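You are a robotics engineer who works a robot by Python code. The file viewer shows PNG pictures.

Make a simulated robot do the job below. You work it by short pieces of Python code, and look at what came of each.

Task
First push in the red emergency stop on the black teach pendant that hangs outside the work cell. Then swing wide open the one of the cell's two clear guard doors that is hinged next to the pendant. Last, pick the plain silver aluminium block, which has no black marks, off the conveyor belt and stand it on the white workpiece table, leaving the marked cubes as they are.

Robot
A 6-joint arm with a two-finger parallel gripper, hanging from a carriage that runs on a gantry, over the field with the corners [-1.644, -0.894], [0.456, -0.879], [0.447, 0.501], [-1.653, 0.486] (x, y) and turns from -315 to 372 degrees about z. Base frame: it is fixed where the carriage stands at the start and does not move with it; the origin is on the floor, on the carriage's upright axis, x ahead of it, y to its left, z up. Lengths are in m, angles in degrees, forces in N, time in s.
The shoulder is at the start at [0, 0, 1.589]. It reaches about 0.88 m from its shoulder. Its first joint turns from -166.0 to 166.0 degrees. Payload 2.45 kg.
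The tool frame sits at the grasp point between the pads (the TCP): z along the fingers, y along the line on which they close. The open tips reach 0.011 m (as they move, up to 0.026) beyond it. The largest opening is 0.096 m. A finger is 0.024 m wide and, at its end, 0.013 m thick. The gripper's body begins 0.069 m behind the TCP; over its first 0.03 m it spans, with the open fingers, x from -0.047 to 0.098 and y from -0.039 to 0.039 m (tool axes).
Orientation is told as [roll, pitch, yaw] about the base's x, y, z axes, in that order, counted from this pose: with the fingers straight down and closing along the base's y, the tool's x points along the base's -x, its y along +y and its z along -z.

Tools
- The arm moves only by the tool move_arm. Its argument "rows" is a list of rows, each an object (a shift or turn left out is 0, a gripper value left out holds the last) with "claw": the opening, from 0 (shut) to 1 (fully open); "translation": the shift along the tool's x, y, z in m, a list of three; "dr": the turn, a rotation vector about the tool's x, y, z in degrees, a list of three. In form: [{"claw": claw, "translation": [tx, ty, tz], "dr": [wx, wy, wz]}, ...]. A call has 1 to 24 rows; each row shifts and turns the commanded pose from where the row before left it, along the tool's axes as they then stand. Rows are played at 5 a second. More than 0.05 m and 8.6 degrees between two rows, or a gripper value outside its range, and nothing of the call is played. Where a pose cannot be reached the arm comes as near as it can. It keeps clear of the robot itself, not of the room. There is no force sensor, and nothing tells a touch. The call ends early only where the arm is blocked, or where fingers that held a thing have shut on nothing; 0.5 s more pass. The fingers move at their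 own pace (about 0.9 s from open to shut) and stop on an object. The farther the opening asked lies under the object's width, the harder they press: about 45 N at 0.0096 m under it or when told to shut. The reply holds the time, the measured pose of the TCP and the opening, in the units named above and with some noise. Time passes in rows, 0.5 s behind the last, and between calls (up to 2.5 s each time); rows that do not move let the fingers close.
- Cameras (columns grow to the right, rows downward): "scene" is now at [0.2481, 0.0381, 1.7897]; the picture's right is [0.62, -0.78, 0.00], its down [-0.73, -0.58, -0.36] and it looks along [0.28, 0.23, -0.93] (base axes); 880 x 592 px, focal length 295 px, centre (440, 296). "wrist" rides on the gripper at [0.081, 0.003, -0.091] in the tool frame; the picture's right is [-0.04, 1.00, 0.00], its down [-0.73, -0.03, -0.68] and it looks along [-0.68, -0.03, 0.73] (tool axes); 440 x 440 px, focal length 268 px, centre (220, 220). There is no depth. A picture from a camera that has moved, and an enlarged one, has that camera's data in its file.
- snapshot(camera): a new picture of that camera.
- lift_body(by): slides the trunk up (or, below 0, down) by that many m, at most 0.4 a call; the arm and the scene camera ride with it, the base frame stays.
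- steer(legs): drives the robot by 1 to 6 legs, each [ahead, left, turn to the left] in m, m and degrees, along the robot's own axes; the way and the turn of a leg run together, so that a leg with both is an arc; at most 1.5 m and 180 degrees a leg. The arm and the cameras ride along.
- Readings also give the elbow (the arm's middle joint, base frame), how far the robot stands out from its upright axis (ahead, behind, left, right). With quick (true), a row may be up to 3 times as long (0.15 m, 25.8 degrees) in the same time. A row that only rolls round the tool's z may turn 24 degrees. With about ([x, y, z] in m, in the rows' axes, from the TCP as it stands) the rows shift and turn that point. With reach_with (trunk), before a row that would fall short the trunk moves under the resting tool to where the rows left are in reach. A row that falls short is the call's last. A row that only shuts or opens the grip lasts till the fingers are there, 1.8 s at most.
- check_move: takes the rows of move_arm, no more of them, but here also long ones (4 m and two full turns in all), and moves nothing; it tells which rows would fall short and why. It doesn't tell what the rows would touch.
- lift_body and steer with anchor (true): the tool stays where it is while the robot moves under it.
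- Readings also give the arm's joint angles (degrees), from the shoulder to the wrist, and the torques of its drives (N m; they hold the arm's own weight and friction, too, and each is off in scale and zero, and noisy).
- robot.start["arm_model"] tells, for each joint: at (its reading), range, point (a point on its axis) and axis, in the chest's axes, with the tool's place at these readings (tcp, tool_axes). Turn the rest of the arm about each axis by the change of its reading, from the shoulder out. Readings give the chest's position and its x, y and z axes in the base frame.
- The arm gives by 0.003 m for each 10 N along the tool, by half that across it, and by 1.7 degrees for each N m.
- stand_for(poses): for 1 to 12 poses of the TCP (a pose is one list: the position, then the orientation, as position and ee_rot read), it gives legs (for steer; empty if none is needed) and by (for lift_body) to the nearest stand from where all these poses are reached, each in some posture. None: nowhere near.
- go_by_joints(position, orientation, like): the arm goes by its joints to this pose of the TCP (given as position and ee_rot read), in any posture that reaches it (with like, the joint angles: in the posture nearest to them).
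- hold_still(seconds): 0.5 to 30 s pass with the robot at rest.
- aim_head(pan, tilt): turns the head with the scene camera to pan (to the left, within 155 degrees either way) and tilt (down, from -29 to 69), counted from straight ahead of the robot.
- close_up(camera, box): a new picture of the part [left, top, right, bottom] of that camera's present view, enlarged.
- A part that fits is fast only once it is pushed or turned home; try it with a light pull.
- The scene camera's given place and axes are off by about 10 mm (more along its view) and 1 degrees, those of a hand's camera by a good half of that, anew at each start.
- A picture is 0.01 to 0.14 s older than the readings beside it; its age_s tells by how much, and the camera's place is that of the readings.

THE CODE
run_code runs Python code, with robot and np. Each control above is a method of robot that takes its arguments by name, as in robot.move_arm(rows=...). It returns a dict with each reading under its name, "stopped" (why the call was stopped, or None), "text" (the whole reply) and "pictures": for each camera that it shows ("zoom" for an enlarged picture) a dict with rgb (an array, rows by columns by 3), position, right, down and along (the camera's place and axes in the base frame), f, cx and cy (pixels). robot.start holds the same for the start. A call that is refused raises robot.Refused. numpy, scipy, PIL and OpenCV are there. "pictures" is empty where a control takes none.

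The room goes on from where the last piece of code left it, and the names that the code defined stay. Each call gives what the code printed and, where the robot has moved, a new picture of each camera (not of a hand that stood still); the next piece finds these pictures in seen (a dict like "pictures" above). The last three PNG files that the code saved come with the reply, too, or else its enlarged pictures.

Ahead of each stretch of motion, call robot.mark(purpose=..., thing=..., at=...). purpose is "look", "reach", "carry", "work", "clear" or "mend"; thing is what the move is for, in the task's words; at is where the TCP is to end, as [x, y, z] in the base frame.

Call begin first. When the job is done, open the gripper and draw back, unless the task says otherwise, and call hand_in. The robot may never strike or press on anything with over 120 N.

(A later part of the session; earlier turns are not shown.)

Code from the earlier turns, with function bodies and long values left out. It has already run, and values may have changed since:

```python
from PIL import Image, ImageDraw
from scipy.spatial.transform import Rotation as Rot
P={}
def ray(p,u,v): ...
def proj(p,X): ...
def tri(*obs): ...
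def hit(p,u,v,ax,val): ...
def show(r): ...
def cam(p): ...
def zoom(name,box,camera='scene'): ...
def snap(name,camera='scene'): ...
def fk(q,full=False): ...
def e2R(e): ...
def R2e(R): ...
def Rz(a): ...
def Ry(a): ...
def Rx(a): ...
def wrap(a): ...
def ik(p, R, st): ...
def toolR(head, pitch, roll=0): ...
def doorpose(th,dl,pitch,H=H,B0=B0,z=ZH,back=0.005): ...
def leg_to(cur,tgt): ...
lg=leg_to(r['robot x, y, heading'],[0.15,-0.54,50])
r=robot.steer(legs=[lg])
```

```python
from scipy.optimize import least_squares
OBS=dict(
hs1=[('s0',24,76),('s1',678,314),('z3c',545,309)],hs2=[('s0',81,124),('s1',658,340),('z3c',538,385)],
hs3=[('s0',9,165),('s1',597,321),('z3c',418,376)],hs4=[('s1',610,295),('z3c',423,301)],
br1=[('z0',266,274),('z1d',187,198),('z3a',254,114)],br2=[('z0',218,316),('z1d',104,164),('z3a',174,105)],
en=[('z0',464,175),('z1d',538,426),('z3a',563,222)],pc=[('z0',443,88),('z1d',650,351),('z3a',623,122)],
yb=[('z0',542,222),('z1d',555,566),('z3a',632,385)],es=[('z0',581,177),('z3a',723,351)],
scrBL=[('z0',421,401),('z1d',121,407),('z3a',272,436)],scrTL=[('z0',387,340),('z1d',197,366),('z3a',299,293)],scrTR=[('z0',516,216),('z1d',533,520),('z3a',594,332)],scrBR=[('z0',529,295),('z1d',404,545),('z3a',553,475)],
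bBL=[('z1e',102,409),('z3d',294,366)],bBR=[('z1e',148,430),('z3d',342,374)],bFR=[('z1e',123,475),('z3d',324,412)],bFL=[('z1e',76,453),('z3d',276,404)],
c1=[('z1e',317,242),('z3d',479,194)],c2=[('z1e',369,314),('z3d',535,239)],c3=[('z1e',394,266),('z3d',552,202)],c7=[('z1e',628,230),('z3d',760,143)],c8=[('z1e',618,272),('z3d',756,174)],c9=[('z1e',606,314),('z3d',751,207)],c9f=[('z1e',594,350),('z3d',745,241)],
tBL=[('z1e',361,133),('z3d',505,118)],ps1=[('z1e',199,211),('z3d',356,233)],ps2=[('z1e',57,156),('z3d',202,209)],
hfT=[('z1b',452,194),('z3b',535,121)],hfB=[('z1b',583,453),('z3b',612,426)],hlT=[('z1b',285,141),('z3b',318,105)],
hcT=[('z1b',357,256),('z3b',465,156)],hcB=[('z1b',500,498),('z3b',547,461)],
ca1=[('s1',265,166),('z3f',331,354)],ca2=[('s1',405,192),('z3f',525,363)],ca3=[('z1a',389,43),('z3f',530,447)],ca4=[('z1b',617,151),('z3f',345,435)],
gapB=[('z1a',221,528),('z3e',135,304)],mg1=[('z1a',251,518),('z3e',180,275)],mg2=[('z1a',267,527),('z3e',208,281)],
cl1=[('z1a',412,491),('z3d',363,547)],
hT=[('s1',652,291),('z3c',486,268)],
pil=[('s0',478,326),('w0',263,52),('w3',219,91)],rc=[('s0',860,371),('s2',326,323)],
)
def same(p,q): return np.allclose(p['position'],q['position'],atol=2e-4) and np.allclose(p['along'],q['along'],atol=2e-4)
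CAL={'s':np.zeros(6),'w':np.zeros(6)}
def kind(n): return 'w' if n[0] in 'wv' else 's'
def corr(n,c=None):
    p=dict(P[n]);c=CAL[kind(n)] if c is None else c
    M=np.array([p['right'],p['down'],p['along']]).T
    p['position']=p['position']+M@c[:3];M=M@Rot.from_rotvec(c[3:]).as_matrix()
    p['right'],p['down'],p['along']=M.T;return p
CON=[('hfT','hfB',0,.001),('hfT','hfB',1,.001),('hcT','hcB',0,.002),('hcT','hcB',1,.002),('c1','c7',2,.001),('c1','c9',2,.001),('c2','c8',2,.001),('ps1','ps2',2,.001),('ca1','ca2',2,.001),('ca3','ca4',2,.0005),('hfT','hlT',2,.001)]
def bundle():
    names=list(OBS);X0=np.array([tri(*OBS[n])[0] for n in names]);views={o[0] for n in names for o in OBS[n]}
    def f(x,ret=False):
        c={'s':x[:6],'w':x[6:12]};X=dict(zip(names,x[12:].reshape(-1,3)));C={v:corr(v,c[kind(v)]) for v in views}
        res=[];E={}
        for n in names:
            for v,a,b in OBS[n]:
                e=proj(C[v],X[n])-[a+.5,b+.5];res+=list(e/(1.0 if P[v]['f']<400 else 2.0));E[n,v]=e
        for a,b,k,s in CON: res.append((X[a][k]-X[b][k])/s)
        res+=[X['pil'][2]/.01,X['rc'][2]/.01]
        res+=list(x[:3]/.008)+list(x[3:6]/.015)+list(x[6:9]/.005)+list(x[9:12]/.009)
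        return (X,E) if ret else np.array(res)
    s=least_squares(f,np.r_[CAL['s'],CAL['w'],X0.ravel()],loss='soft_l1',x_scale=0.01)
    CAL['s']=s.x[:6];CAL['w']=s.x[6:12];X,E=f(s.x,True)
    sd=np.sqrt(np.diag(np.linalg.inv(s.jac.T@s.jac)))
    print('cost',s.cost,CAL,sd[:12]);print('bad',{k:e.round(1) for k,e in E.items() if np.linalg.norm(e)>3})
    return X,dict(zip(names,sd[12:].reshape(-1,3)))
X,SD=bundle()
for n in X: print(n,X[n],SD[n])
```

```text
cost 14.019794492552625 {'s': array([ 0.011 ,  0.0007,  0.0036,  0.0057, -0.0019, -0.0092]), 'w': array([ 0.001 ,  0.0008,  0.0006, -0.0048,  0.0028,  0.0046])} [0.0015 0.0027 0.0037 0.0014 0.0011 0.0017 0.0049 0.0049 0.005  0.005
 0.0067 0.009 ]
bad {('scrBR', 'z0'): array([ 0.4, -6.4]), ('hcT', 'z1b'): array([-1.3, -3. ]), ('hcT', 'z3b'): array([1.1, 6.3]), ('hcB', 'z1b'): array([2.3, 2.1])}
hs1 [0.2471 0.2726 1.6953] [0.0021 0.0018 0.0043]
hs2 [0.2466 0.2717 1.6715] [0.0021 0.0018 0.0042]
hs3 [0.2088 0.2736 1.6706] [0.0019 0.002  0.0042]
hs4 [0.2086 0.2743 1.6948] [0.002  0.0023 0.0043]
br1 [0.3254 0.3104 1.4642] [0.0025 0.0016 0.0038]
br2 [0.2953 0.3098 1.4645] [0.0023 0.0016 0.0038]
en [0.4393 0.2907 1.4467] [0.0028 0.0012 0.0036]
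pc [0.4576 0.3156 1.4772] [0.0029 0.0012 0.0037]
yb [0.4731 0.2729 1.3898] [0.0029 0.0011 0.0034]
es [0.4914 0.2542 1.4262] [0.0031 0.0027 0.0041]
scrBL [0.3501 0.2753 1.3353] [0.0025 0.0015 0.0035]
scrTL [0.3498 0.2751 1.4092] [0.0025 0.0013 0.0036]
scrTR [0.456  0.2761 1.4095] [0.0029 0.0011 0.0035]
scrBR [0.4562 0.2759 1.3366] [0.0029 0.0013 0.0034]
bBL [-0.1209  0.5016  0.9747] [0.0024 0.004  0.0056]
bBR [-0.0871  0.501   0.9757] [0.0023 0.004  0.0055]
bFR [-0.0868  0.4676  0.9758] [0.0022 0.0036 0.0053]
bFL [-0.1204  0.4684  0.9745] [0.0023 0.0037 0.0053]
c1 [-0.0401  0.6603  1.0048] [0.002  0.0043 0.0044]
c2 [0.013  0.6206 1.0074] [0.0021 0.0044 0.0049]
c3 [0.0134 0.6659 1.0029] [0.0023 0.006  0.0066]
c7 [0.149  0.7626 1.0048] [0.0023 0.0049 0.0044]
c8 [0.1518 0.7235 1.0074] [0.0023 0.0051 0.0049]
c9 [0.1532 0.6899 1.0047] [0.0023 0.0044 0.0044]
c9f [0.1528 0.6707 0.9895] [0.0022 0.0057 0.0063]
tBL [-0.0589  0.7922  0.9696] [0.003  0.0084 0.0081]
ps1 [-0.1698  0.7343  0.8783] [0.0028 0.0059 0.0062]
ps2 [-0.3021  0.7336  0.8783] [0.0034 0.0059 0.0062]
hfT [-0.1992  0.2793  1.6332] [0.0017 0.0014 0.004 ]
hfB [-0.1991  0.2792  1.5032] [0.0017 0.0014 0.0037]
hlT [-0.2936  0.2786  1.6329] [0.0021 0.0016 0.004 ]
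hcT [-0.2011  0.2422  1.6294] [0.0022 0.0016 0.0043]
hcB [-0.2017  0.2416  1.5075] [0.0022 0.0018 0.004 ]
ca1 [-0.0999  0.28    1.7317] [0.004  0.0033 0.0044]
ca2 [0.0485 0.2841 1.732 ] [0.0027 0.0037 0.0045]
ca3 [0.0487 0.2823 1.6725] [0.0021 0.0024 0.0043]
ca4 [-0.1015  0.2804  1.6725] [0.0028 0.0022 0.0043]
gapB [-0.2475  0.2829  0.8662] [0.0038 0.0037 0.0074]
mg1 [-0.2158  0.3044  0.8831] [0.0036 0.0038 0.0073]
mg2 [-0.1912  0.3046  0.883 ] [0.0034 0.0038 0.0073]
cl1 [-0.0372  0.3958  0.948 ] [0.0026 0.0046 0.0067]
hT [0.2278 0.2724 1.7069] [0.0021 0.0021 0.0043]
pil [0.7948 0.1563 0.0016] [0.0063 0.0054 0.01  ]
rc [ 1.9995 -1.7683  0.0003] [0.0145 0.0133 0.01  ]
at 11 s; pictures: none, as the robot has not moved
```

```python
def chit(n,u,v,ax,val):
    o,d=ray(corr(n),u+.5,v+.5);return o+d*(val-o[ax])/d[ax]
def ctri(*obs): return tri(*[(corr(n),u+.5,v+.5) for n,u,v in obs])
for y in (0.24,0.245,0.25,0.255): print(chit('z3a',723,351,1,y),chit('z0',581,177,1,y))
print('collar base',chit('z3a',707,313,1,.2755),chit('z0',553,160,1,.2755))
def stand(r):
    a=np.array(r['chest axes']);c=r['chest position'];return [c[0],c[1],np.degrees(np.arctan2(a[0][1],a[0][0])),c[2]]
def pose(r): return np.array(r['position']),e2R(r['ee_rot'])
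def wfk(q,st):
    p,R=fk(q);C=Rz(st[2]);return C@p+[st[0],st[1],st[3]],C@R
def to_rows(start,poses,claws):
    p,R=start;rows=[]
    for (p2,R2),c in zip(poses,claws):
        row={'translation':[float(a) for a in R.T@(p2-p)],'dr':[float(a) for a in Rot.from_matrix(R.T@R2).as_rotvec(degrees=True)]}
        if c is not None: row['claw']=float(np.clip(c,0,1))
        rows.append(row);p,R=p2,R2
    return rows
def timed(fn,dmax=0.042,amax=7.8,ease=(True,True),n=None):
    # sample path fn(s), s in 0..1, at even pace with soft start and end
    S=np.linspace(0,1,401);Q=[fn(s) for s in S]
    d=[max(np.linalg.norm(b[0]-a[0])/dmax,np.degrees(Rot.from_matrix(a[1].T@b[1]).magnitude())/amax,1e-9) for a,b in zip(Q,Q[1:])]
    L=np.r_[0,np.cumsum(d)];k=1
    while True:
        w=np.array([min(1,(i+1)*0.4 if ease[0] else 1,(k-i)*0.35 if ease[1] else 1) for i in range(k)])
        if w.sum()>=L[-1] and (n is None or k>=n):break
        k+=1
    ss=np.interp(np.cumsum(w)/w.sum()*L[-1],L,S);return [fn(s) for s in ss],ss
def slerp(Ra,Rb,s): return Ra@Rot.from_rotvec(Rot.from_matrix(Ra.T@Rb).as_rotvec()*s).as_matrix()
def line(a,b): return lambda s:(a[0]+(b[0]-a[0])*s,slerp(a[1],b[1],s))
def jpath(a,b,qa,qb,st):
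    A=wfk(qa,st);B=wfk(qb,st)
    def fn(s):
        p,R=wfk(np.array(qa)*(1-s)+np.array(qb)*s,st)
        return p+(a[0]-A[0])*(1-s)+(b[0]-B[0])*s,R@slerp(A[1].T@a[1],B[1].T@b[1],s)
    return fn
st=stand(r);cur=pose(r)
RE=toolR(80,10,0);tip=np.array([0.4905,0.195,1.427]);tg=(tip-0.026*RE[:,2],RE)
qb=ik(*tg,st)[0][1];print(qb,ik(tg[0]+[0,0.075,0],RE,st)[0])
ps,ss=timed(jpath(cur,tg,r['joint angles'],qb,st))
for p,R in ps: print(p,R[:,2])
rows=to_rows(cur,ps,[max(0,1-s*1.6) for s in ss])
print(robot.check_move(rows=rows)['text'])
```

```text
[0.4856 0.24   1.4374] [0.4765 0.24   1.4489]
[0.4876 0.245  1.4334] [0.4818 0.245  1.4409]
[0.4897 0.25   1.4295] [0.487  0.25   1.4329]
[0.4918 0.255  1.4256] [0.4923 0.255  1.4248]
collar base [0.4909 0.2755 1.4256] [0.4915 0.2755 1.425 ]
[ -9.0833  47.2758   0.      67.4877  33.0805 -40.3671 -30.2201] (np.float64(30.2), array([-12.5388,  64.5875,   0.    ,  32.2212,  46.3554, -24.2728,
       -46.8574]))
[ 0.5636 -0.0932  1.2818] [ 0.0158  0.0419 -0.999 ]
[ 0.5628 -0.0695  1.2813] [ 0.0443  0.1277 -0.9908]
[ 0.5603 -0.0395  1.2833] [ 0.074   0.2372 -0.9686]
[ 0.5562 -0.0094  1.2884] [ 0.0974  0.3471 -0.9327]
[0.5505 0.0202 1.2965] [ 0.1149  0.4554 -0.8828]
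[0.5433 0.0487 1.3077] [ 0.1274  0.5597 -0.8188]
[0.535  0.0758 1.3219] [ 0.1358  0.6577 -0.741 ]
[0.5257 0.1007 1.339 ] [ 0.1413  0.7468 -0.6499]
[0.5159 0.1231 1.3588] [ 0.1456  0.8247 -0.5465]
[0.5057 0.1423 1.3809] [ 0.1504  0.8891 -0.4323]
[0.4958 0.1579 1.4049] [ 0.1579  0.9378 -0.3093]
[0.4892 0.1663 1.4225] [ 0.1659  0.9614 -0.2194]
[0.4861 0.1698 1.4315] [ 0.171   0.9698 -0.1736]
every row is in reach
at 11 s; pictures: scene, wrist
```

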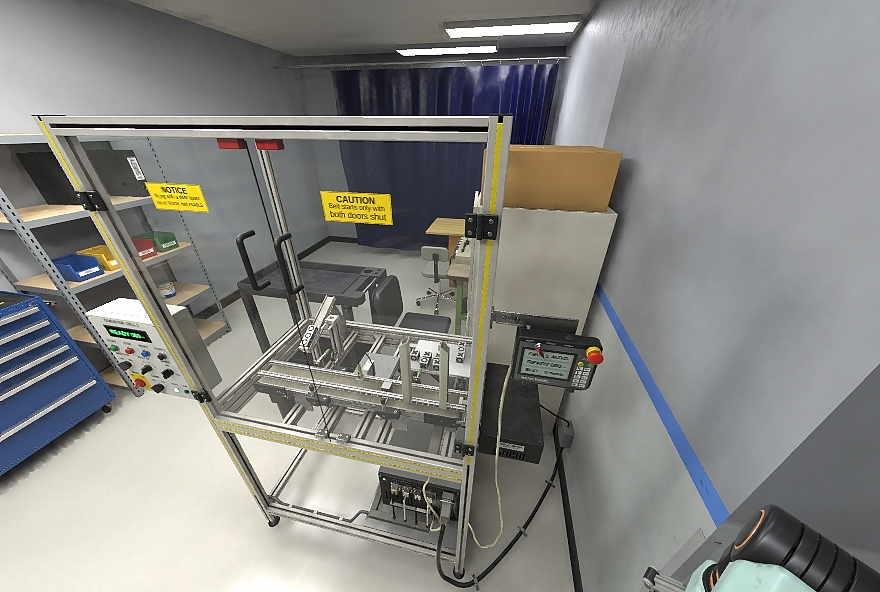

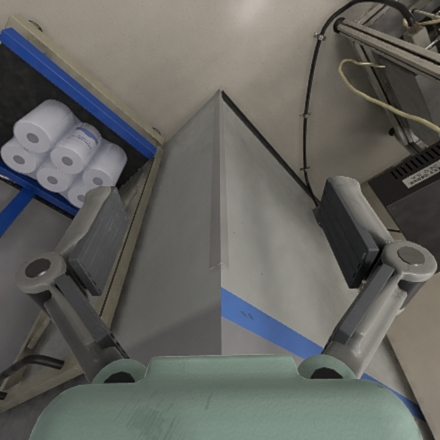

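```python
robot.mark(purpose='reach',thing='red emergency stop',at=[float(a) for a in tg[0]])
r=robot.move_arm(rows=rows);show(r);CMD=ps[-1]
P['w4']=r['pictures']['wrist'];P['s4']=r['pictures']['scene']
print(pose(r)[0]-CMD[0]);print('es in wrist',proj(corr('w4'),X['es']))
zoom('z4a',[500,310,680,431]);zoom('v4',[100,0,440,340],'wrist');
```

```text
t: 13.8
position: [0.4854, 0.1698, 1.4326]
ee_rot: [-0.3, -80.0, 80.2]
gripper_width: 0.0
joint angles: [-9.3, 47.2, 0.0, 67.7, 32.5, -40.3, -29.8]
joint torques: [2.75, 20.47, -0.7, 7.57, 0.65, 1.09, 0.11]
elbow: [0.2974, -0.2952, 1.3773]
joints allow a turn about the tool's z of: [200.0, -140.0]
trunk travel left (down, up): [-0.542, 0.06]
robot x, y, heading: [0.1549, -0.5407, 49.6]
stands out: [0.786, 0.094, 0.225, 0.094]
chest position: [0.1512, -0.539, 1.5892]
chest axes: [[0.6443, 0.7648, 0.0], [-0.7648, 0.6443, 0.0001], [0.0, 0.0, 1.0]]
head pan, tilt: [52.1, 29.9]
Traceback (most recent call last):
  File "code13", line 4, in <module>
    P['w4']=r['pictures']['wrist'];P['s4']=r['pictures']['scene']
            ~~~~~~~~~~~~~^^^^^^^^^
KeyError: 'wrist'
at 14 s; pictures: scene, wrist
```

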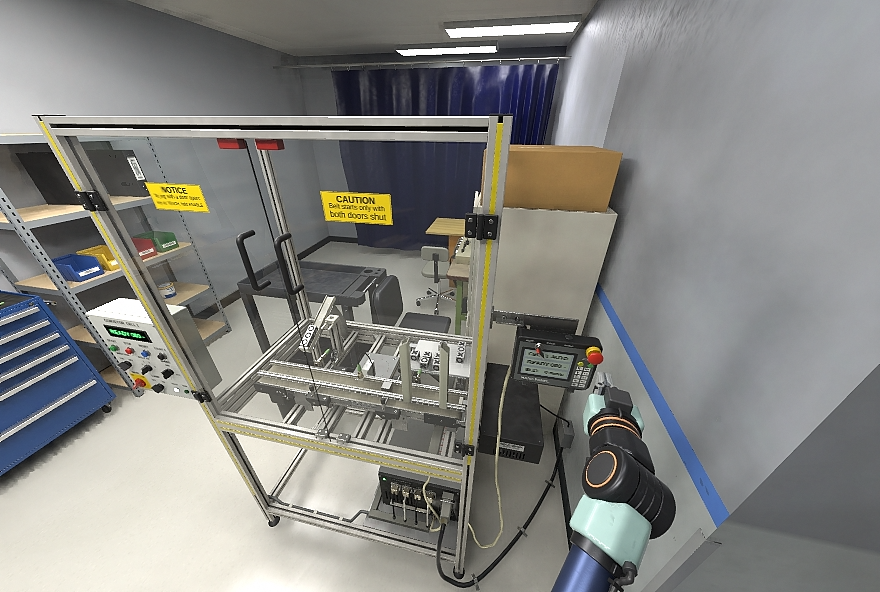

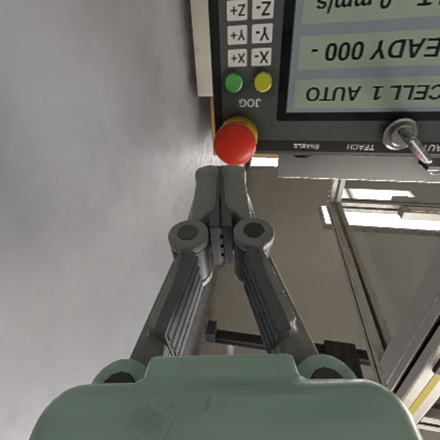

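```python
P['w4']=seen['wrist'];P['s4']=seen['scene']
print(pose(r)[0]-CMD[0]);
for n in ('es','yb','scrTR'): print(n,proj(corr('w4'),X[n]))
zoom('z4a',[510,315,657,414]);
p,R=pose(r)
print('tip in zoom',proj(corr('z4a'),p+R@[0,0,.026]),proj(corr('z4a'),p+R@[-.012,0,.026]),'wrist',proj(corr('w4'),p+R@[0.012,0,.026]))
OBS['es'].append(('w4',235,143));OBS['yb'].append(('w4',263,82));OBS['scrTR'].append(('w4',287,112));OBS['gb']=[('w4',233,83),('z3a',690,392),('z0',562,203)]
OBS['scrBR']=OBS['scrBR'][1:]
X,SD=bundle()
for n in ('es','yb','gb','scrTR','hT','hfT','hfB','hcT','hcB'): print(n,X[n],SD[n])
```

```text
[-0.0007  0.      0.0011]
es [228.8375 144.5403]
yb [258.6213  82.9037]
scrTR [282.0531 112.5316]
z4a (592, 880, 3)
{'position': array([ 0.2592, -0.2851,  1.8478]), 'right': array([0.9782, 0.2075, 0.    ]), 'down': array([ 0.1035, -0.4882, -0.8665]), 'along': array([-0.1798,  0.8477, -0.4991]), 'f': 1763.5, 'cx': -418.1, 'cy': -113.6, 'age_s': 0.032}
tip in zoom [553.3977 377.3193] [563.2461 345.9493] wrist [213.4287 163.3568]
cost 13.093398165033921 {'s': array([ 0.0106,  0.0012,  0.0044,  0.0056, -0.0021, -0.0095]), 'w': array([-0.0023,  0.0007, -0.0004, -0.0047,  0.0019,  0.01  ])} [0.0013 0.0022 0.0029 0.0013 0.001  0.0016 0.0026 0.0029 0.0038 0.0042
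 0.0067 0.0103]
bad {('hcT', 'z1b'): array([-1.3, -3. ]), ('hcT', 'z3b'): array([1.1, 6.3]), ('hcB', 'z1b'): array([2.3, 2. ])}
es [0.4905 0.2544 1.4252] [0.0025 0.0014 0.0028]
yb [0.4726 0.2729 1.3891] [0.0024 0.0009 0.0027]
gb [0.4928 0.2734 1.3892] [0.0025 0.0015 0.0027]
scrTR [0.4552 0.2758 1.4091] [0.0023 0.0009 0.0028]
hT [0.2273 0.2722 1.7061] [0.0018 0.0021 0.0035]
hfT [-0.1994  0.2791  1.6323] [0.0016 0.0013 0.0032]
hfB [-0.1993  0.279   1.5023] [0.0016 0.0013 0.0031]
hcT [-0.2013  0.242   1.6285] [0.0022 0.0016 0.0036]
hcB [-0.2019  0.2414  1.5066] [0.0022 0.0018 0.0034]
at 14 s; pictures: 027_zoom.png
```

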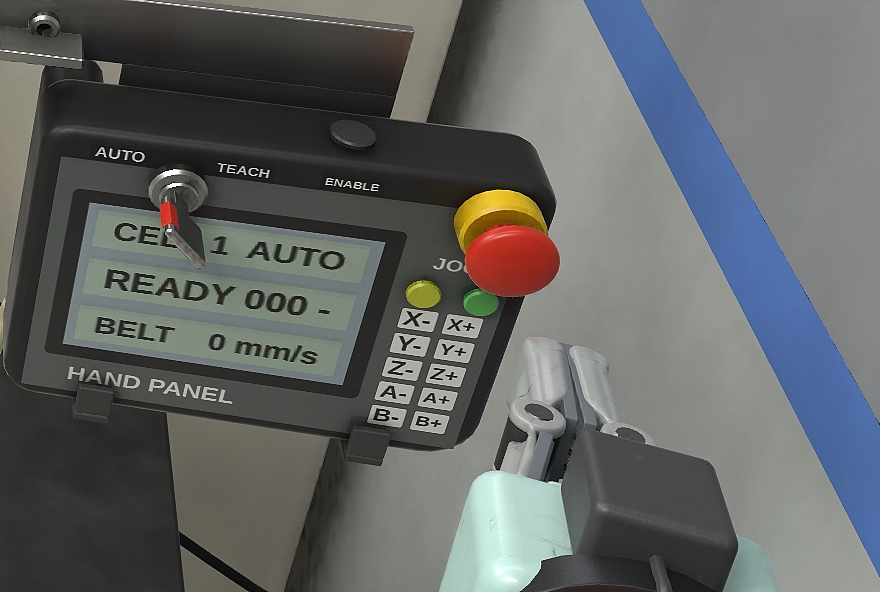

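```python
CMD=pose(r);tip0=CMD[0]+0.026*CMD[1][:,2];print(tip0)
def go(ps,claws=None,**kw):
    global CMD,r
    rows=to_rows(CMD,ps,claws if claws is not None else [None]*len(ps))
    r=robot.move_arm(rows=rows,**kw);CMD=ps[-1]
    print('stopped',r['stopped']);print('\n'.join(r['text'].split('\n')[:7]));p,R=pose(r)
    print('err',p-CMD[0],Rot.from_matrix(R@CMD[1].T).as_rotvec(degrees=True));return r
ps=[(np.array([0.4905,y,1.4255])-0.026*RE[:,2],RE) for y in (0.212,0.232,0.244,0.250,0.254,0.258,0.261)]
robot.mark(purpose='work',thing='red emergency stop',at=[float(a) for a in ps[-1][0]])
go(ps)
zoom('z5a',[510,315,657,414]);
```

```text
[0.4899 0.195  1.4281]
stopped None
t: 15.5
position: [0.4871, 0.2317, 1.4273]
ee_rot: [-0.1, -80.1, 80.1]
gripper_width: 0.0
joint angles: [-11.9, 60.3, 0.0, 40.5, 41.7, -27.3, -41.6]
joint torques: [-0.31, 23.62, -0.87, 7.41, 0.66, 0.76, 0.12]
elbow: [0.3055, -0.2553, 1.4469]
err [ 0.001  -0.0041 -0.0027] [ 0.0955 -0.0343  0.0015]
z5a (592, 880, 3)
{'position': array([ 0.2592, -0.2857,  1.8475]), 'right': array([ 0.9783,  0.2074, -0.0004]), 'down': array([ 0.1034, -0.4893, -0.8659]), 'along': array([-0.1798,  0.8471, -0.5001]), 'f': 1763.5, 'cx': -418.1, 'cy': -113.6, 'age_s': 0.052}
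at 16 s; pictures: scene, wrist, 029_zoom.png
```

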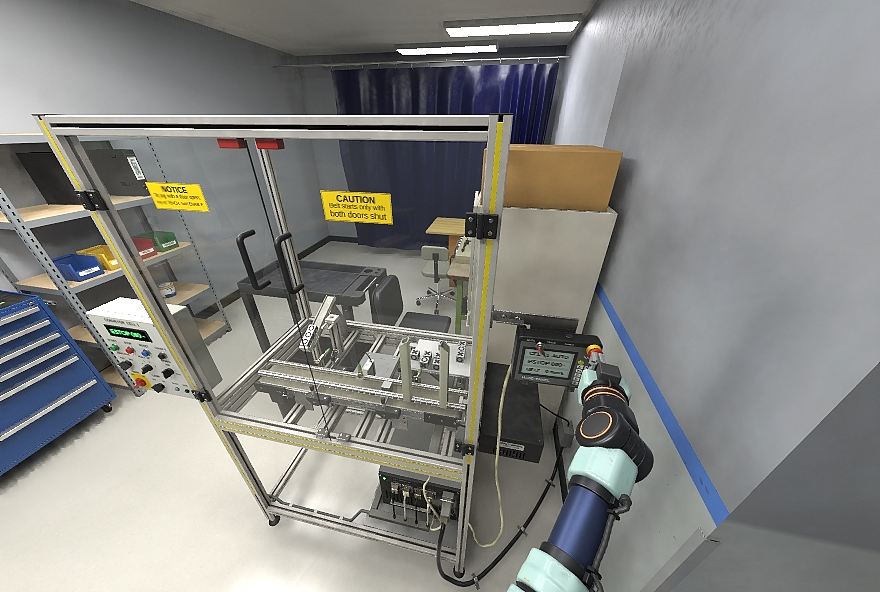

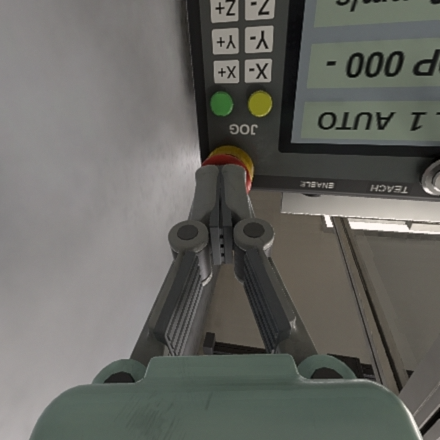

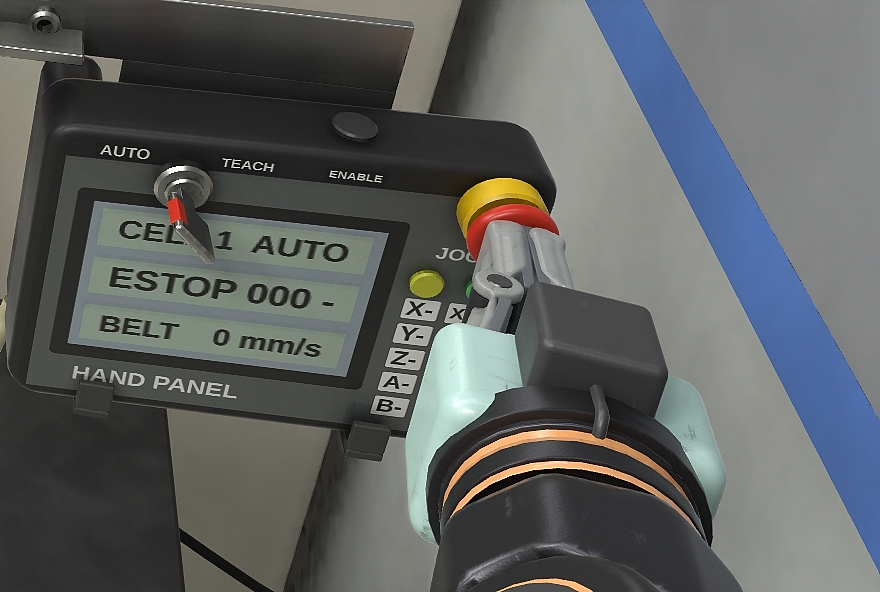

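```python
def edges(n,row,u0,u1):
    g=P[n]['rgb'][row-1:row+2,u0:u1].astype(float).mean(axis=(0,2));return g.round().astype(int)
print(edges('z1b',330,340,430));print(edges('z1b',460,430,520));print(edges('z3b',215,435,510));print(edges('z3b',440,500,570))
im=Image.new('RGB',(1200,800))
im.paste(Image.fromarray(P['z1b']['rgb']).crop((310,150,610,550)).resize((600,800),Image.LANCZOS),(0,0))
im.paste(Image.fromarray(P['z3b']['rgb']).crop((400,90,700,490)).resize((600,800),Image.LANCZOS),(600,0));im.save('h.png')
H=np.array([0.2273,0.2725]);B0=np.array([-0.2,0.239])
st=[0.1512,-0.539,49.88,1.5892]
for pitch in (0,-15):
  for z in (1.565,):
    print(pitch,z)
    for th in (0,15,30,45,60,75,90,100,105,110):
        dl=8-53*max(0,th-8)/97
        s=[a for a in ik(*doorpose(th,dl,pitch,H,B0,z),st) if a[1][5]<0];print(th,round(dl),s[0] if s else None)
```

```text
[ 94  96  97 100 102 105 108 110 113 113 114 113 114 113 114 113 114 113
 117 125 119  77  56  51  47  45  42  43  41  40  40  40  39  39  38  37
  39  37  38  36  37  36  36  35  34  34  35  34  34  34  33  32  32  31
  32  32  31  31  31  31  30  30  31  31  31  31  30  31  31  33  35  40
  42  52  94 109 102 103 103 103 103 104 104 104 105 101  90 138 185 174]
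[175 175 175 176 177 177 176 177 178 178 177 179 182 185 142  66  64  57
  50  50  48  47  45  44  43  42  40  39  39  38  38  38  37  37  37  36
  35  36  35  34  35  34  33  32  32  32  32  31  31  30  29  28  28  28
  28  28  29  31  31  35  29  61 186 189 180 182 179 179 180 181 181 179
 178 180 180 181 182 181 179 180 179 180 181 180 180 180 181 182 181 181]
[122 122 121 122 119 118 119 119 119 119 119 119 119 127  89  58  53  49
  48  47  46  45  45  45  45  44  44  43  43  43  43  42  41  40  40  39
  39  38  39  38  37  36  36  35  35  35  33  34  35  34  33  33  33  33
  34  37  41  41 113 117 114 114 114 114 115 114 114 112 110 157 148 146
 146 146 146]
[89 89 88 88 86 86 87 85 84 84 81 81 92 94 77 59 50 46 44 43 43 42 42 42
 42 41 40 40 40 40 39 38 38 37 37 37 36 35 36 34 34 34 34 34 33 32 33 32
 32 32 31 34 37 38 57 87 79 75 83 92 93 99 99 98 98 98 96 94 90 86]
0 1.565
0 8 (np.float64(40.7), array([-70.123 ,  68.1324,   0.    ,  42.6675, -48.6916, -29.9183,
        44.6033]))
15 4 (np.float64(57.8), array([-69.2737,  46.6111,   0.    ,  89.1836, -13.7898, -46.6318,
         9.5648]))
30 -4 (np.float64(29.7), array([-66.1013,  33.9612,   0.    , 117.3046,  -0.0022, -61.2658,
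        -0.001 ]))
45 -12 (np.float64(8.8), array([-55.2241,  25.1458,   0.    , 138.1681,  18.4052, -74.1234,
        -5.2039]))
60 -20 (np.float64(-1.4), array([-31.9584,  21.2294,   0.    , 148.442 ,  48.2148, -83.076 ,
        -7.6863]))
75 -29 (np.float64(4.7), array([ -5.4116,  23.5057,   0.    , 142.3383,  81.3662, -87.8316,
       -13.9963]))
90 -37 (np.float64(19.5), array([  9.3937,  31.7361,   0.    , 122.412 , 101.4731, -95.5051,
       -25.3025]))
100 -42 (np.float64(12.5), array([  13.5657,   40.0546,    0.    ,  103.6143,  107.5366, -102.4942,
        -34.4003]))
105 -45 (np.float64(8.6), array([  14.5721,   45.1506,    0.    ,   92.3795,  108.7343, -106.3832,
        -39.7532]))
110 -48 (np.float64(4.5), array([  15.0598,   51.1175,    0.    ,   79.3713,  108.6368, -110.5216,
        -46.1123]))
-15 1.565
0 8 (np.float64(31.1), array([ -69.8666,   67.4197,    0.    ,   33.0663, -104.2989,  -21.6737,
         99.4422]))
15 4 (np.float64(61.7), array([-69.1285,  42.0721,   0.    ,  85.2941, -23.9198, -24.0074,
        19.4875]))
30 -4 (np.float64(33.1), array([-66.1013,  27.4273,   0.    , 113.9033,  -0.0031, -36.3306,
         0.0009]))
45 -12 (np.float64(12.3), array([-55.6533,  15.9961,   0.    , 134.7425,  22.8952, -47.4141,
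       -11.3557]))
60 -20 (np.float64(1.8), array([-33.2283,   9.7468,   0.    , 145.1627,  54.8795, -58.9053,
       -21.0464]))
75 -29 (np.float64(7.0), array([ -6.9416,  12.9199,   0.    , 139.9832,  87.7227, -71.9371,
       -28.1147]))
90 -37 (np.float64(26.0), array([  8.261 ,  23.6343,   0.    , 121.0113, 108.0216, -84.3227,
       -34.7291]))
100 -42 (np.float64(22.2), array([ 12.6752,  33.2912,   0.    , 102.6377, 115.0807, -92.8447,
       -40.7099]))
105 -45 (np.float64(17.6), array([ 13.7773,  38.9268,   0.    ,  91.5619, 117.0482, -97.4431,
       -44.5298]))
110 -48 (np.float64(12.6), array([  14.3458,   45.3608,    0.    ,   78.6824,  117.9493, -102.4247,
        -49.2725]))
at 16 s; pictures: h.png
```

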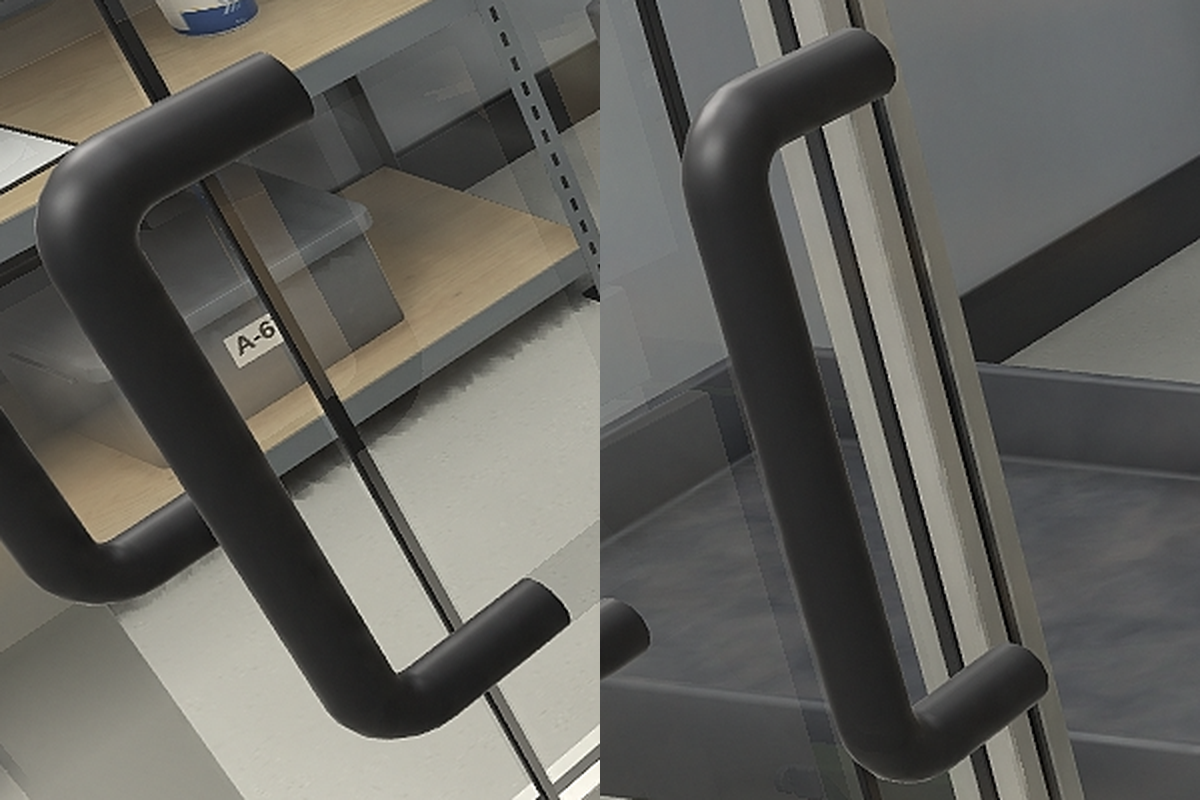

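```python
A=[];b=[]
for n,u,v in (('z1b',386.3,330.5),('z1b',469.2,460.5),('z3b',472.2,215.5),('z3b',534.6,440.5)):
    o,d=ray(corr(n),u,v);nn=np.array([-d[1],d[0]]);nn/=np.linalg.norm(nn);A.append(nn);b.append(nn@o[:2])
B0=np.linalg.lstsq(np.array(A),np.array(b),rcond=None)[0];print(B0,np.array(A)@B0-b)
def dlt(th): return 8-6*np.log1p(np.exp((th-54)/6))
for pitch in (0,-5):
    print(pitch)
    for th in (0,15,30,45,55,60,65,70,75,85,92,100):
        s=[a for a in ik(*doorpose(th,dlt(th),pitch,H,B0,1.56,0.003),st) if a[1][5]<0];print(th,round(dlt(th)),s[0] if s else None)
from scipy.interpolate import CubicSpline,PchipInterpolator
def bez(pts):
    pts=np.array(pts,float)
    def f(s):
        q=pts
        while len(q)>1:q=q[:-1]*(1-s)+q[1:]*s
        return q[0]
    return f
g=doorpose(0,8,0,H,B0,1.56,0.003);pre=(g[0]-0.065*g[1][:,2],g[1])
a=CMD;bz=bez([a[0],a[0]+[0,-0.16,0],[0.40,0.08,1.46],[-0.14,0.08,1.56],pre[0]-0.07*g[1][:,2],pre[0]])
sm=lambda s:s*s*(3-2*s)
fn=lambda s:(bz(s),slerp(a[1],pre[1],sm(s)))
ps,ss=timed(fn,dmax=0.047);print(len(ps))
for p,R in ps: print(p,[x for x in ik(p,R,st) if x[1][5]<0][0])
cl=[0.5*np.clip((s-0.3)/0.4,0,1) for s in ss]
print(robot.check_move(rows=to_rows(CMD,ps,cl))['text'])
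test=[ps[5],ps[10],ps[15],pre,g]+[doorpose(th,dlt(th),0,H,B0,1.56,0.003) for th in np.linspace(6,96,16)]
print(robot.check_move(rows=to_rows(CMD,test,[None]*len(test)))['text'])
```

```text
[-0.2015  0.2379] [-0.0004  0.0004  0.     -0.    ]
0
0 8 (np.float64(39.4), array([-70.2202,  68.2866,   0.    ,  41.3744, -50.3566, -29.2488,
        46.4788]))
15 8 (np.float64(57.7), array([-67.7921,  46.0114,   0.    ,  89.2901,  -6.5712, -45.4903,
         4.615 ]))
30 8 (np.float64(31.6), array([-59.8734,  34.0924,   0.    , 115.4343,  20.8108, -61.188 ,
       -10.3827]))
45 7 (np.float64(17.0), array([-44.4589,  27.6662,   0.    , 130.0143,  49.6658, -75.1197,
       -16.8309]))
55 3 (np.float64(13.0), array([-31.3736,  25.9608,   0.    , 133.9975,  68.3232, -82.3259,
       -18.5741]))
60 0 (np.float64(12.3), array([-24.594 ,  25.6628,   0.    , 134.7006,  76.4495, -85.2212,
       -19.0724]))
65 -4 (np.float64(12.5), array([-17.8313,  25.7654,   0.    , 134.4583,  83.785 , -87.7709,
       -19.6592]))
70 -8 (np.float64(13.9), array([-11.3012,  26.3564,   0.    , 133.0676,  90.3892, -90.1461,
       -20.5794]))
75 -13 (np.float64(16.6), array([ -5.2801,  27.4937,   0.    , 130.4143,  96.1763, -92.5005,
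       -21.961 ]))
85 -23 (np.float64(17.5), array([  4.4255,  31.4243,   0.    , 121.423 , 104.7759, -97.4523,
       -26.189 ]))
92 -30 (np.float64(13.9), array([   9.1713,   35.412 ,    0.    ,  112.4975,  108.2621, -101.117 ,
        -30.3021]))
100 -38 (np.float64(9.6), array([  12.7635,   41.168 ,    0.    ,   99.8282,  109.8192, -105.3548,
        -36.3095]))
-5
0 8 (np.float64(37.9), array([-70.1915,  67.2055,   0.    ,  39.9471, -63.2135, -24.7932,
        58.8965]))
15 8 (np.float64(58.4), array([-67.7844,  44.1619,   0.    ,  88.637 ,  -7.5713, -38.0255,
         5.5676]))
30 8 (np.float64(32.2), array([-59.9101,  31.6625,   0.    , 114.8421,  22.655 , -53.4699,
       -12.3229]))
45 7 (np.float64(17.6), array([-44.563 ,  24.686 ,   0.    , 129.4458,  52.1527, -68.1048,
       -20.2363]))
55 3 (np.float64(13.5), array([-31.5117,  22.7673,   0.    , 133.4625,  70.6343, -76.2837,
       -22.4435]))
60 0 (np.float64(12.8), array([-24.7409,  22.4216,   0.    , 134.1864,  78.6079, -79.6871,
       -23.0007]))
65 -4 (np.float64(13.0), array([-17.9814,  22.5259,   0.    , 133.9679,  85.8009, -82.7249,
       -23.5378]))
70 -8 (np.float64(14.4), array([-11.4492,  23.177 ,   0.    , 132.6048,  92.2992, -85.5508,
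       -24.2996]))
75 -13 (np.float64(17.0), array([ -5.4215,  24.4298,   0.    , 129.9821,  98.0321, -88.2951,
       -25.4265]))
85 -23 (np.float64(21.2), array([  4.3041,  28.6962,   0.    , 121.0517, 106.7   , -93.8034,
       -28.9767]))
92 -30 (np.float64(17.3), array([  9.0645,  32.9429,   0.    , 112.1609, 110.3737, -97.7221,
       -32.575 ]))
100 -38 (np.float64(12.8), array([  12.6709,   38.9772,    0.    ,   99.5171,  112.2793, -102.2113,
        -37.9966]))
19
[0.4855 0.2173 1.4302] (np.float64(47.3), array([-11.4093,  56.2225,   0.    ,  49.2519,  37.2666, -31.5071,
       -36.3383]))
[0.4788 0.1811 1.4321] (np.float64(63.0), array([-10.1657,  48.524 ,   0.    ,  64.9977,  33.0493, -38.7969,
       -30.4703]))
[0.4533 0.1438 1.4386] (np.float64(66.6), array([-10.1788,  41.1426,   0.    ,  80.3981,  29.9239, -45.6174,
       -25.4236]))
[0.4142 0.1214 1.4477] (np.float64(55.5), array([-12.2925,  36.1068,   0.    ,  91.4836,  26.4934, -49.9952,
       -20.7732]))
[0.3709 0.1085 1.4573] (np.float64(47.5), array([-15.7007,  32.7201,   0.    ,  99.4988,  22.516 , -52.8887,
       -16.3975]))
[0.3264 0.1006 1.4668] (np.float64(41.5), array([-19.9399,  30.4219,   0.    , 105.5089,  18.0542, -54.9965,
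       -12.2557]))
[0.2814 0.0956 1.4761] (np.float64(37.0), array([-24.7958,  28.9679,   0.    , 109.9839,  13.1751, -56.6301,
        -8.3305]))
[0.2362 0.0926 1.4852] (np.float64(33.9), array([-30.1162,  28.2471,   0.    , 113.1232,   7.9677, -57.9226,
        -4.6257]))
[0.1909 0.0909 1.4941] (np.float64(32.0), array([-35.7503,  28.1971,   0.    , 115.0116,   2.5479, -58.9149,
        -1.1472]))
[0.1455 0.0904 1.5029] (np.float64(31.3), array([-41.5333,  28.7701,   0.    , 115.6865,  -2.9487, -59.5921,
         2.1133]))
[0.1001 0.0908 1.5115] (np.float64(31.8), array([-47.2935,  29.92  ,   0.    , 115.1683,  -8.3848, -59.9067,
         5.1913]))
[0.0547 0.0923 1.52  ] (np.float64(33.5), array([-52.8669,  31.6018,   0.    , 113.4714, -13.6399, -59.7979,
         8.1523]))
[0.0093 0.0948 1.5283] (np.float64(36.4), array([-58.1112,  33.7789,   0.    , 110.5999, -18.6264, -59.2019,
        11.0873]))
[-0.036   0.0986  1.5363] (np.float64(40.5), array([-62.9101,  36.4346,   0.    , 106.5281, -23.2967, -58.0474,
        14.1059]))
[-0.0812  0.1043  1.5441] (np.float64(45.8), array([-67.1606,  39.5934,   0.    , 101.153 , -27.6431, -56.2269,
        17.3374]))
[-0.1259  0.1134  1.5514] (np.float64(52.8), array([-70.7209,  43.372 ,   0.    ,  94.1652, -31.687 , -53.5058,
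        20.956 ]))
[-0.1682  0.1305  1.5577] (np.float64(62.4), array([-73.1522,  48.1746,   0.    ,  84.5554, -35.4101, -49.1731,
        25.2705]))
[-0.1884  0.1549  1.5599] (np.float64(70.6), array([-73.221 ,  52.5969,   0.    ,  75.1011, -37.5623, -44.3508,
        28.8491]))
[-0.192   0.1706  1.56  ] (np.float64(67.9), array([-72.6313,  55.016 ,   0.    ,  69.862 , -38.568 , -41.7171,
        30.7594]))
every row is in reach
every row is in reach
at 16 s; pictures: scene, wrist
```

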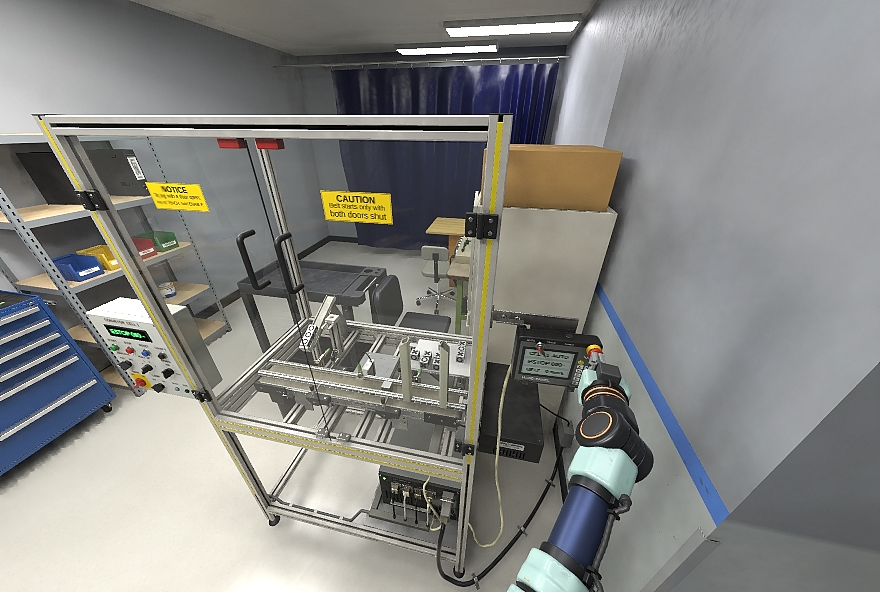

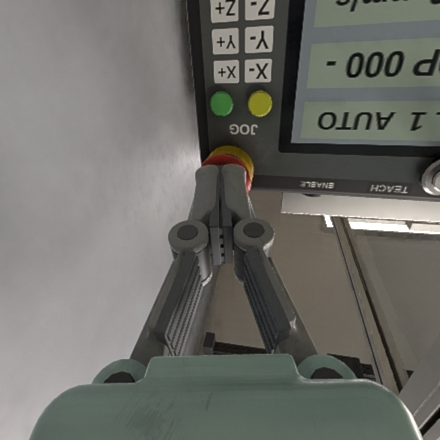

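```python
a=CMD;ps=[(a[0]+d,a[1]) for d in ([0,-0.015,0],[-0.003,-0.045,0.001],[-0.009,-0.06,0.003])]
robot.mark(purpose='clear',thing='red emergency stop',at=[float(x) for x in ps[-1][0]])
go(ps);zoom('z6a',[510,315,657,414]);
```

```text
stopped None
t: 16.7
position: [0.4785, 0.1764, 1.4303]
ee_rot: [-0.1, -80.0, 79.9]
gripper_width: 0.0
joint angles: [-10.2, 47.6, 0.0, 66.8, 31.4, -39.5, -28.8]
joint torques: [2.6, 21.29, -0.73, 7.09, 0.59, 1.1, 0.17]
elbow: [0.295, -0.2898, 1.3766]
err [ 0.0014  0.0006 -0.0027] [-0.003  -0.0171 -0.1985]
z6a (592, 880, 3)
{'position': array([ 0.2592, -0.285 ,  1.8478]), 'right': array([0.9782, 0.2076, 0.    ]), 'down': array([ 0.1036, -0.4882, -0.8666]), 'along': array([-0.1798,  0.8477, -0.4991]), 'f': 1763.5, 'cx': -418.1, 'cy': -113.6, 'age_s': 0.055}
at 17 s; pictures: scene, wrist, 035_zoom.png
```

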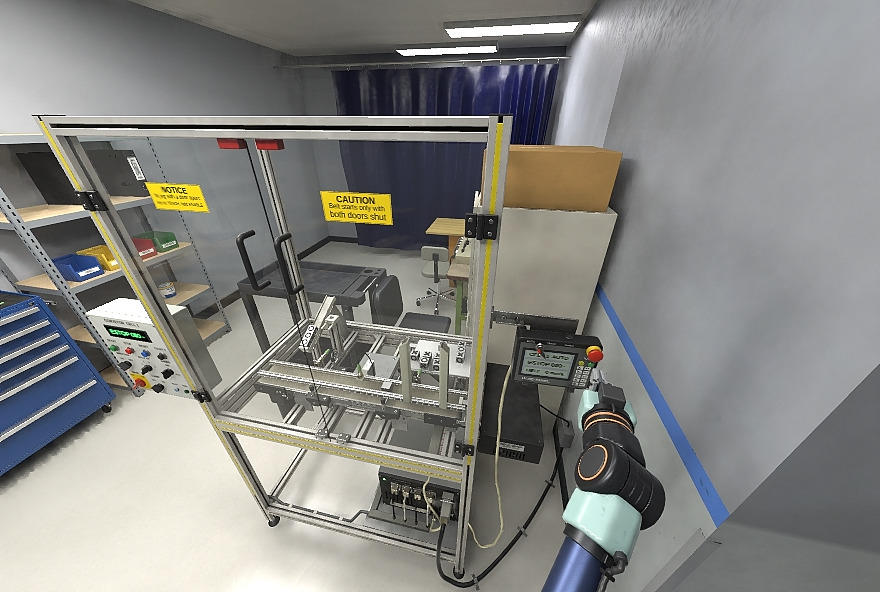

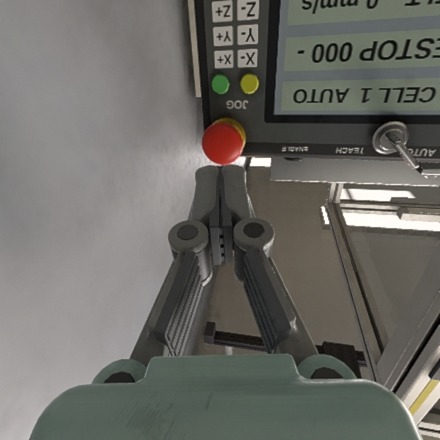

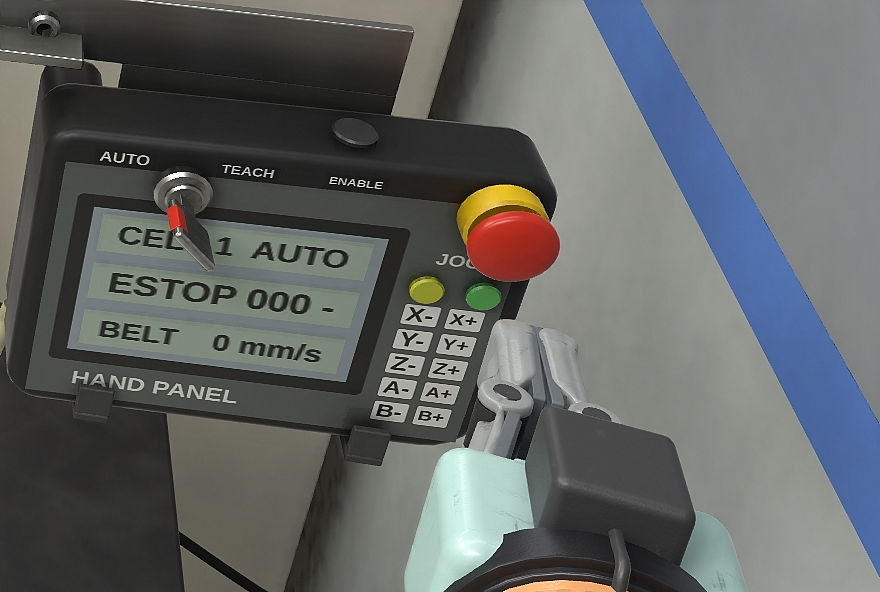

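```python
CMD=(CMD[0]+[0.001,0.0003,-0.002],CMD[1])
a=CMD;bz=bez([a[0],[0.42,0.11,1.445],[0.15,0.13,1.50],pre[0]-0.07*g[1][:,2]+[0.02,0,0],pre[0]])
fn=lambda s:(bz(s),slerp(a[1],pre[1],sm(s)))
ps,ss=timed(fn,dmax=0.047);print(len(ps),max(p[1] for p,R in ps))
robot.mark(purpose='reach',thing='handle of the guard door next to the pendant',at=[float(x) for x in g[0]])
go(ps,[0.5*np.clip((s-0.3)/0.4,0,1) for s in ss])
zoom('z7a',[200,215,347,314]);
```

```text
17 0.17058428155650196
stopped None
t: 21.1
position: [-0.1887, 0.1713, 1.5628]
ee_rot: [-1.2, -89.7, 99.3]
gripper_width: 0.0477
joint angles: [-72.4, 55.1, 0.0, 70.5, -37.4, -42.4, 29.6]
joint torques: [2.79, 22.2, -1.15, 7.08, -0.29, 1.07, 0.12]
elbow: [-0.0142, -0.2758, 1.4145]
err [0.0033 0.0007 0.0028] [-0.2961 -0.0482  0.1   ]
z7a (592, 880, 3)
{'position': array([ 0.2592, -0.285 ,  1.8478]), 'right': array([0.9782, 0.2075, 0.    ]), 'down': array([ 0.1036, -0.4882, -0.8666]), 'along': array([-0.1798,  0.8477, -0.4991]), 'f': 1763.5, 'cx': 1435.6, 'cy': 484.4, 'age_s': 0.048}
at 21 s; pictures: scene, wrist, 038_zoom.png
```

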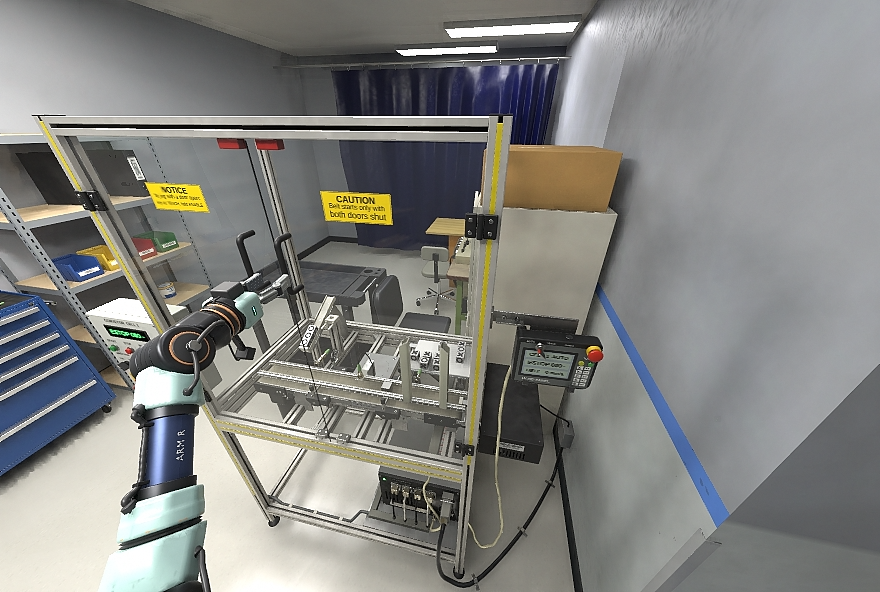

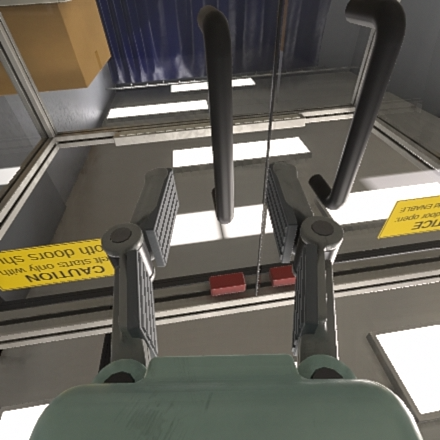

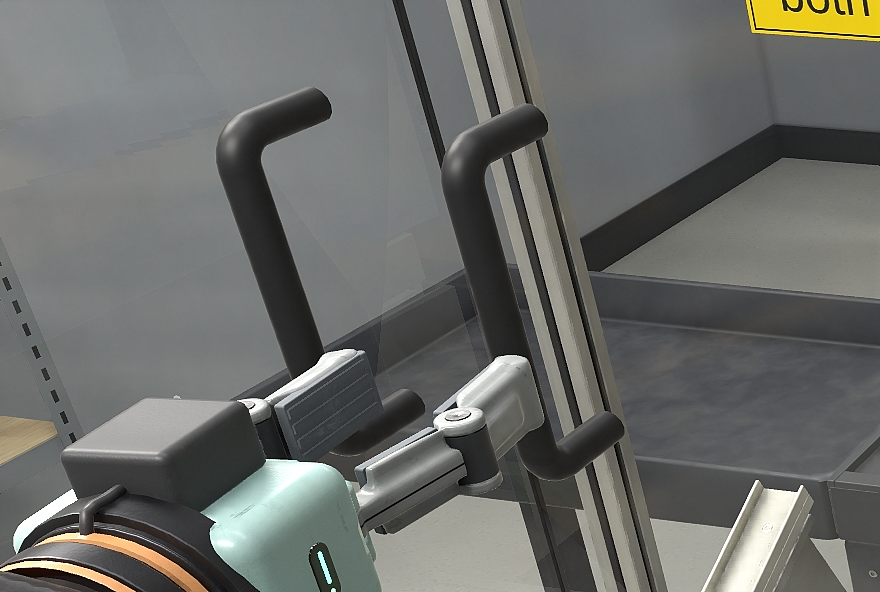

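```python
P['w7']=seen['wrist']
rs=[robot.snapshot(camera='wrist') for i in range(3)]
for x in rs: print(x.get('position'),x.get('ee_rot'),x['pictures']['wrist']['position'])
zoom('v7',[110,0,410,300],'wrist')
def overlay(n,pts,fn='o.png',scale=2,lines=()):
    im=Image.fromarray(P[n]['rgb']);im=im.resize((im.width*scale,im.height*scale),Image.LANCZOS);d=ImageDraw.Draw(im);c=corr(n)
    for p in pts:
        u,v=proj(c,p)*scale;d.ellipse([u-3,v-3,u+3,v+3],fill=(255,0,255))
    for L in lines: d.line([tuple(proj(c,p)*scale) for p in L],fill=(0,255,0))
    im.save(fn)
p,R=pose(r)
overlay('v7',[np.r_[B0,z] for z in np.arange(1.502,1.635,0.013)]+[np.r_[B0+[-0.0944,-0.0007],z] for z in np.arange(1.502,1.635,0.013)]+[X['hfT'],X['hfB'],X['hlT']]+[p+R@[0.012,s*0.024,0.024] for s in (-1,1)])
```

```text
None None [-0.18    0.0792  1.4822]
None None [-0.18    0.0792  1.4822]
None None [-0.18    0.0792  1.4822]
v7 (440, 440, 3)
{'position': array([-0.18  ,  0.0792,  1.4822]), 'right': array([-0.9892, -0.1416,  0.0392]), 'down': array([ 0.1243, -0.6653,  0.7362]), 'along': array([-0.0781,  0.7331,  0.6757]), 'f': 392.5, 'cx': 161.3, 'cy': 322.7, 'age_s': 0.05}
at 21 s; pictures: o.png
```

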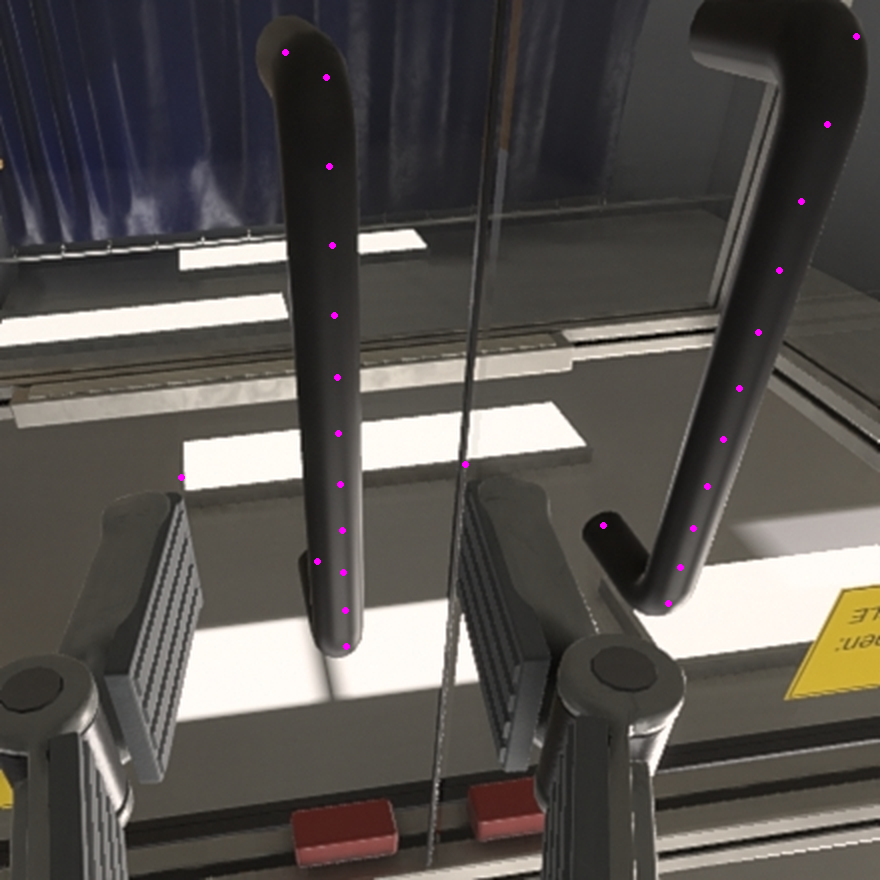

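```python
B0=np.array([-0.1993,0.239]);ZH=1.562
m=pose(r);CMD=(m[0],slerp(CMD[1],m[1],0.6))
DP=lambda th:doorpose(th,dlt(th),0,H,B0,ZH,0.002)
g=DP(0)
ps=[line(CMD,g)(s) for s in (0.25,0.6,0.87,1.0)]+[g]
robot.mark(purpose='reach',thing='handle of the guard door next to the pendant',at=[float(x) for x in g[0]])
go(ps,[0.5,0.5,0.45,0.4,0.0])
zoom('z8a',[200,215,347,314]);
```

```text
stopped None
t: 23.2
position: [-0.2003, 0.2352, 1.5594]
ee_rot: [175.7, -89.6, -77.9]
gripper_width: 0.0135
joint angles: [-70.2, 68.6, 0.0, 40.5, -52.1, -28.9, 48.2]
joint torques: [-0.52, 24.28, -0.94, 7.51, -0.16, 1.36, 0.15]
elbow: [-0.0205, -0.2423, 1.4942]
err [-0.0013 -0.0018 -0.0026] [ 0.391   0.0845 -0.1993]
z8a (592, 880, 3)
{'position': array([ 0.2594, -0.2851,  1.8478]), 'right': array([0.9783, 0.2074, 0.0003]), 'down': array([ 0.1038, -0.4883, -0.8665]), 'along': array([-0.1795,  0.8477, -0.4992]), 'f': 1763.5, 'cx': 1435.6, 'cy': 484.4, 'age_s': 0.052}
at 23 s; pictures: scene, wrist, 045_zoom.png
```

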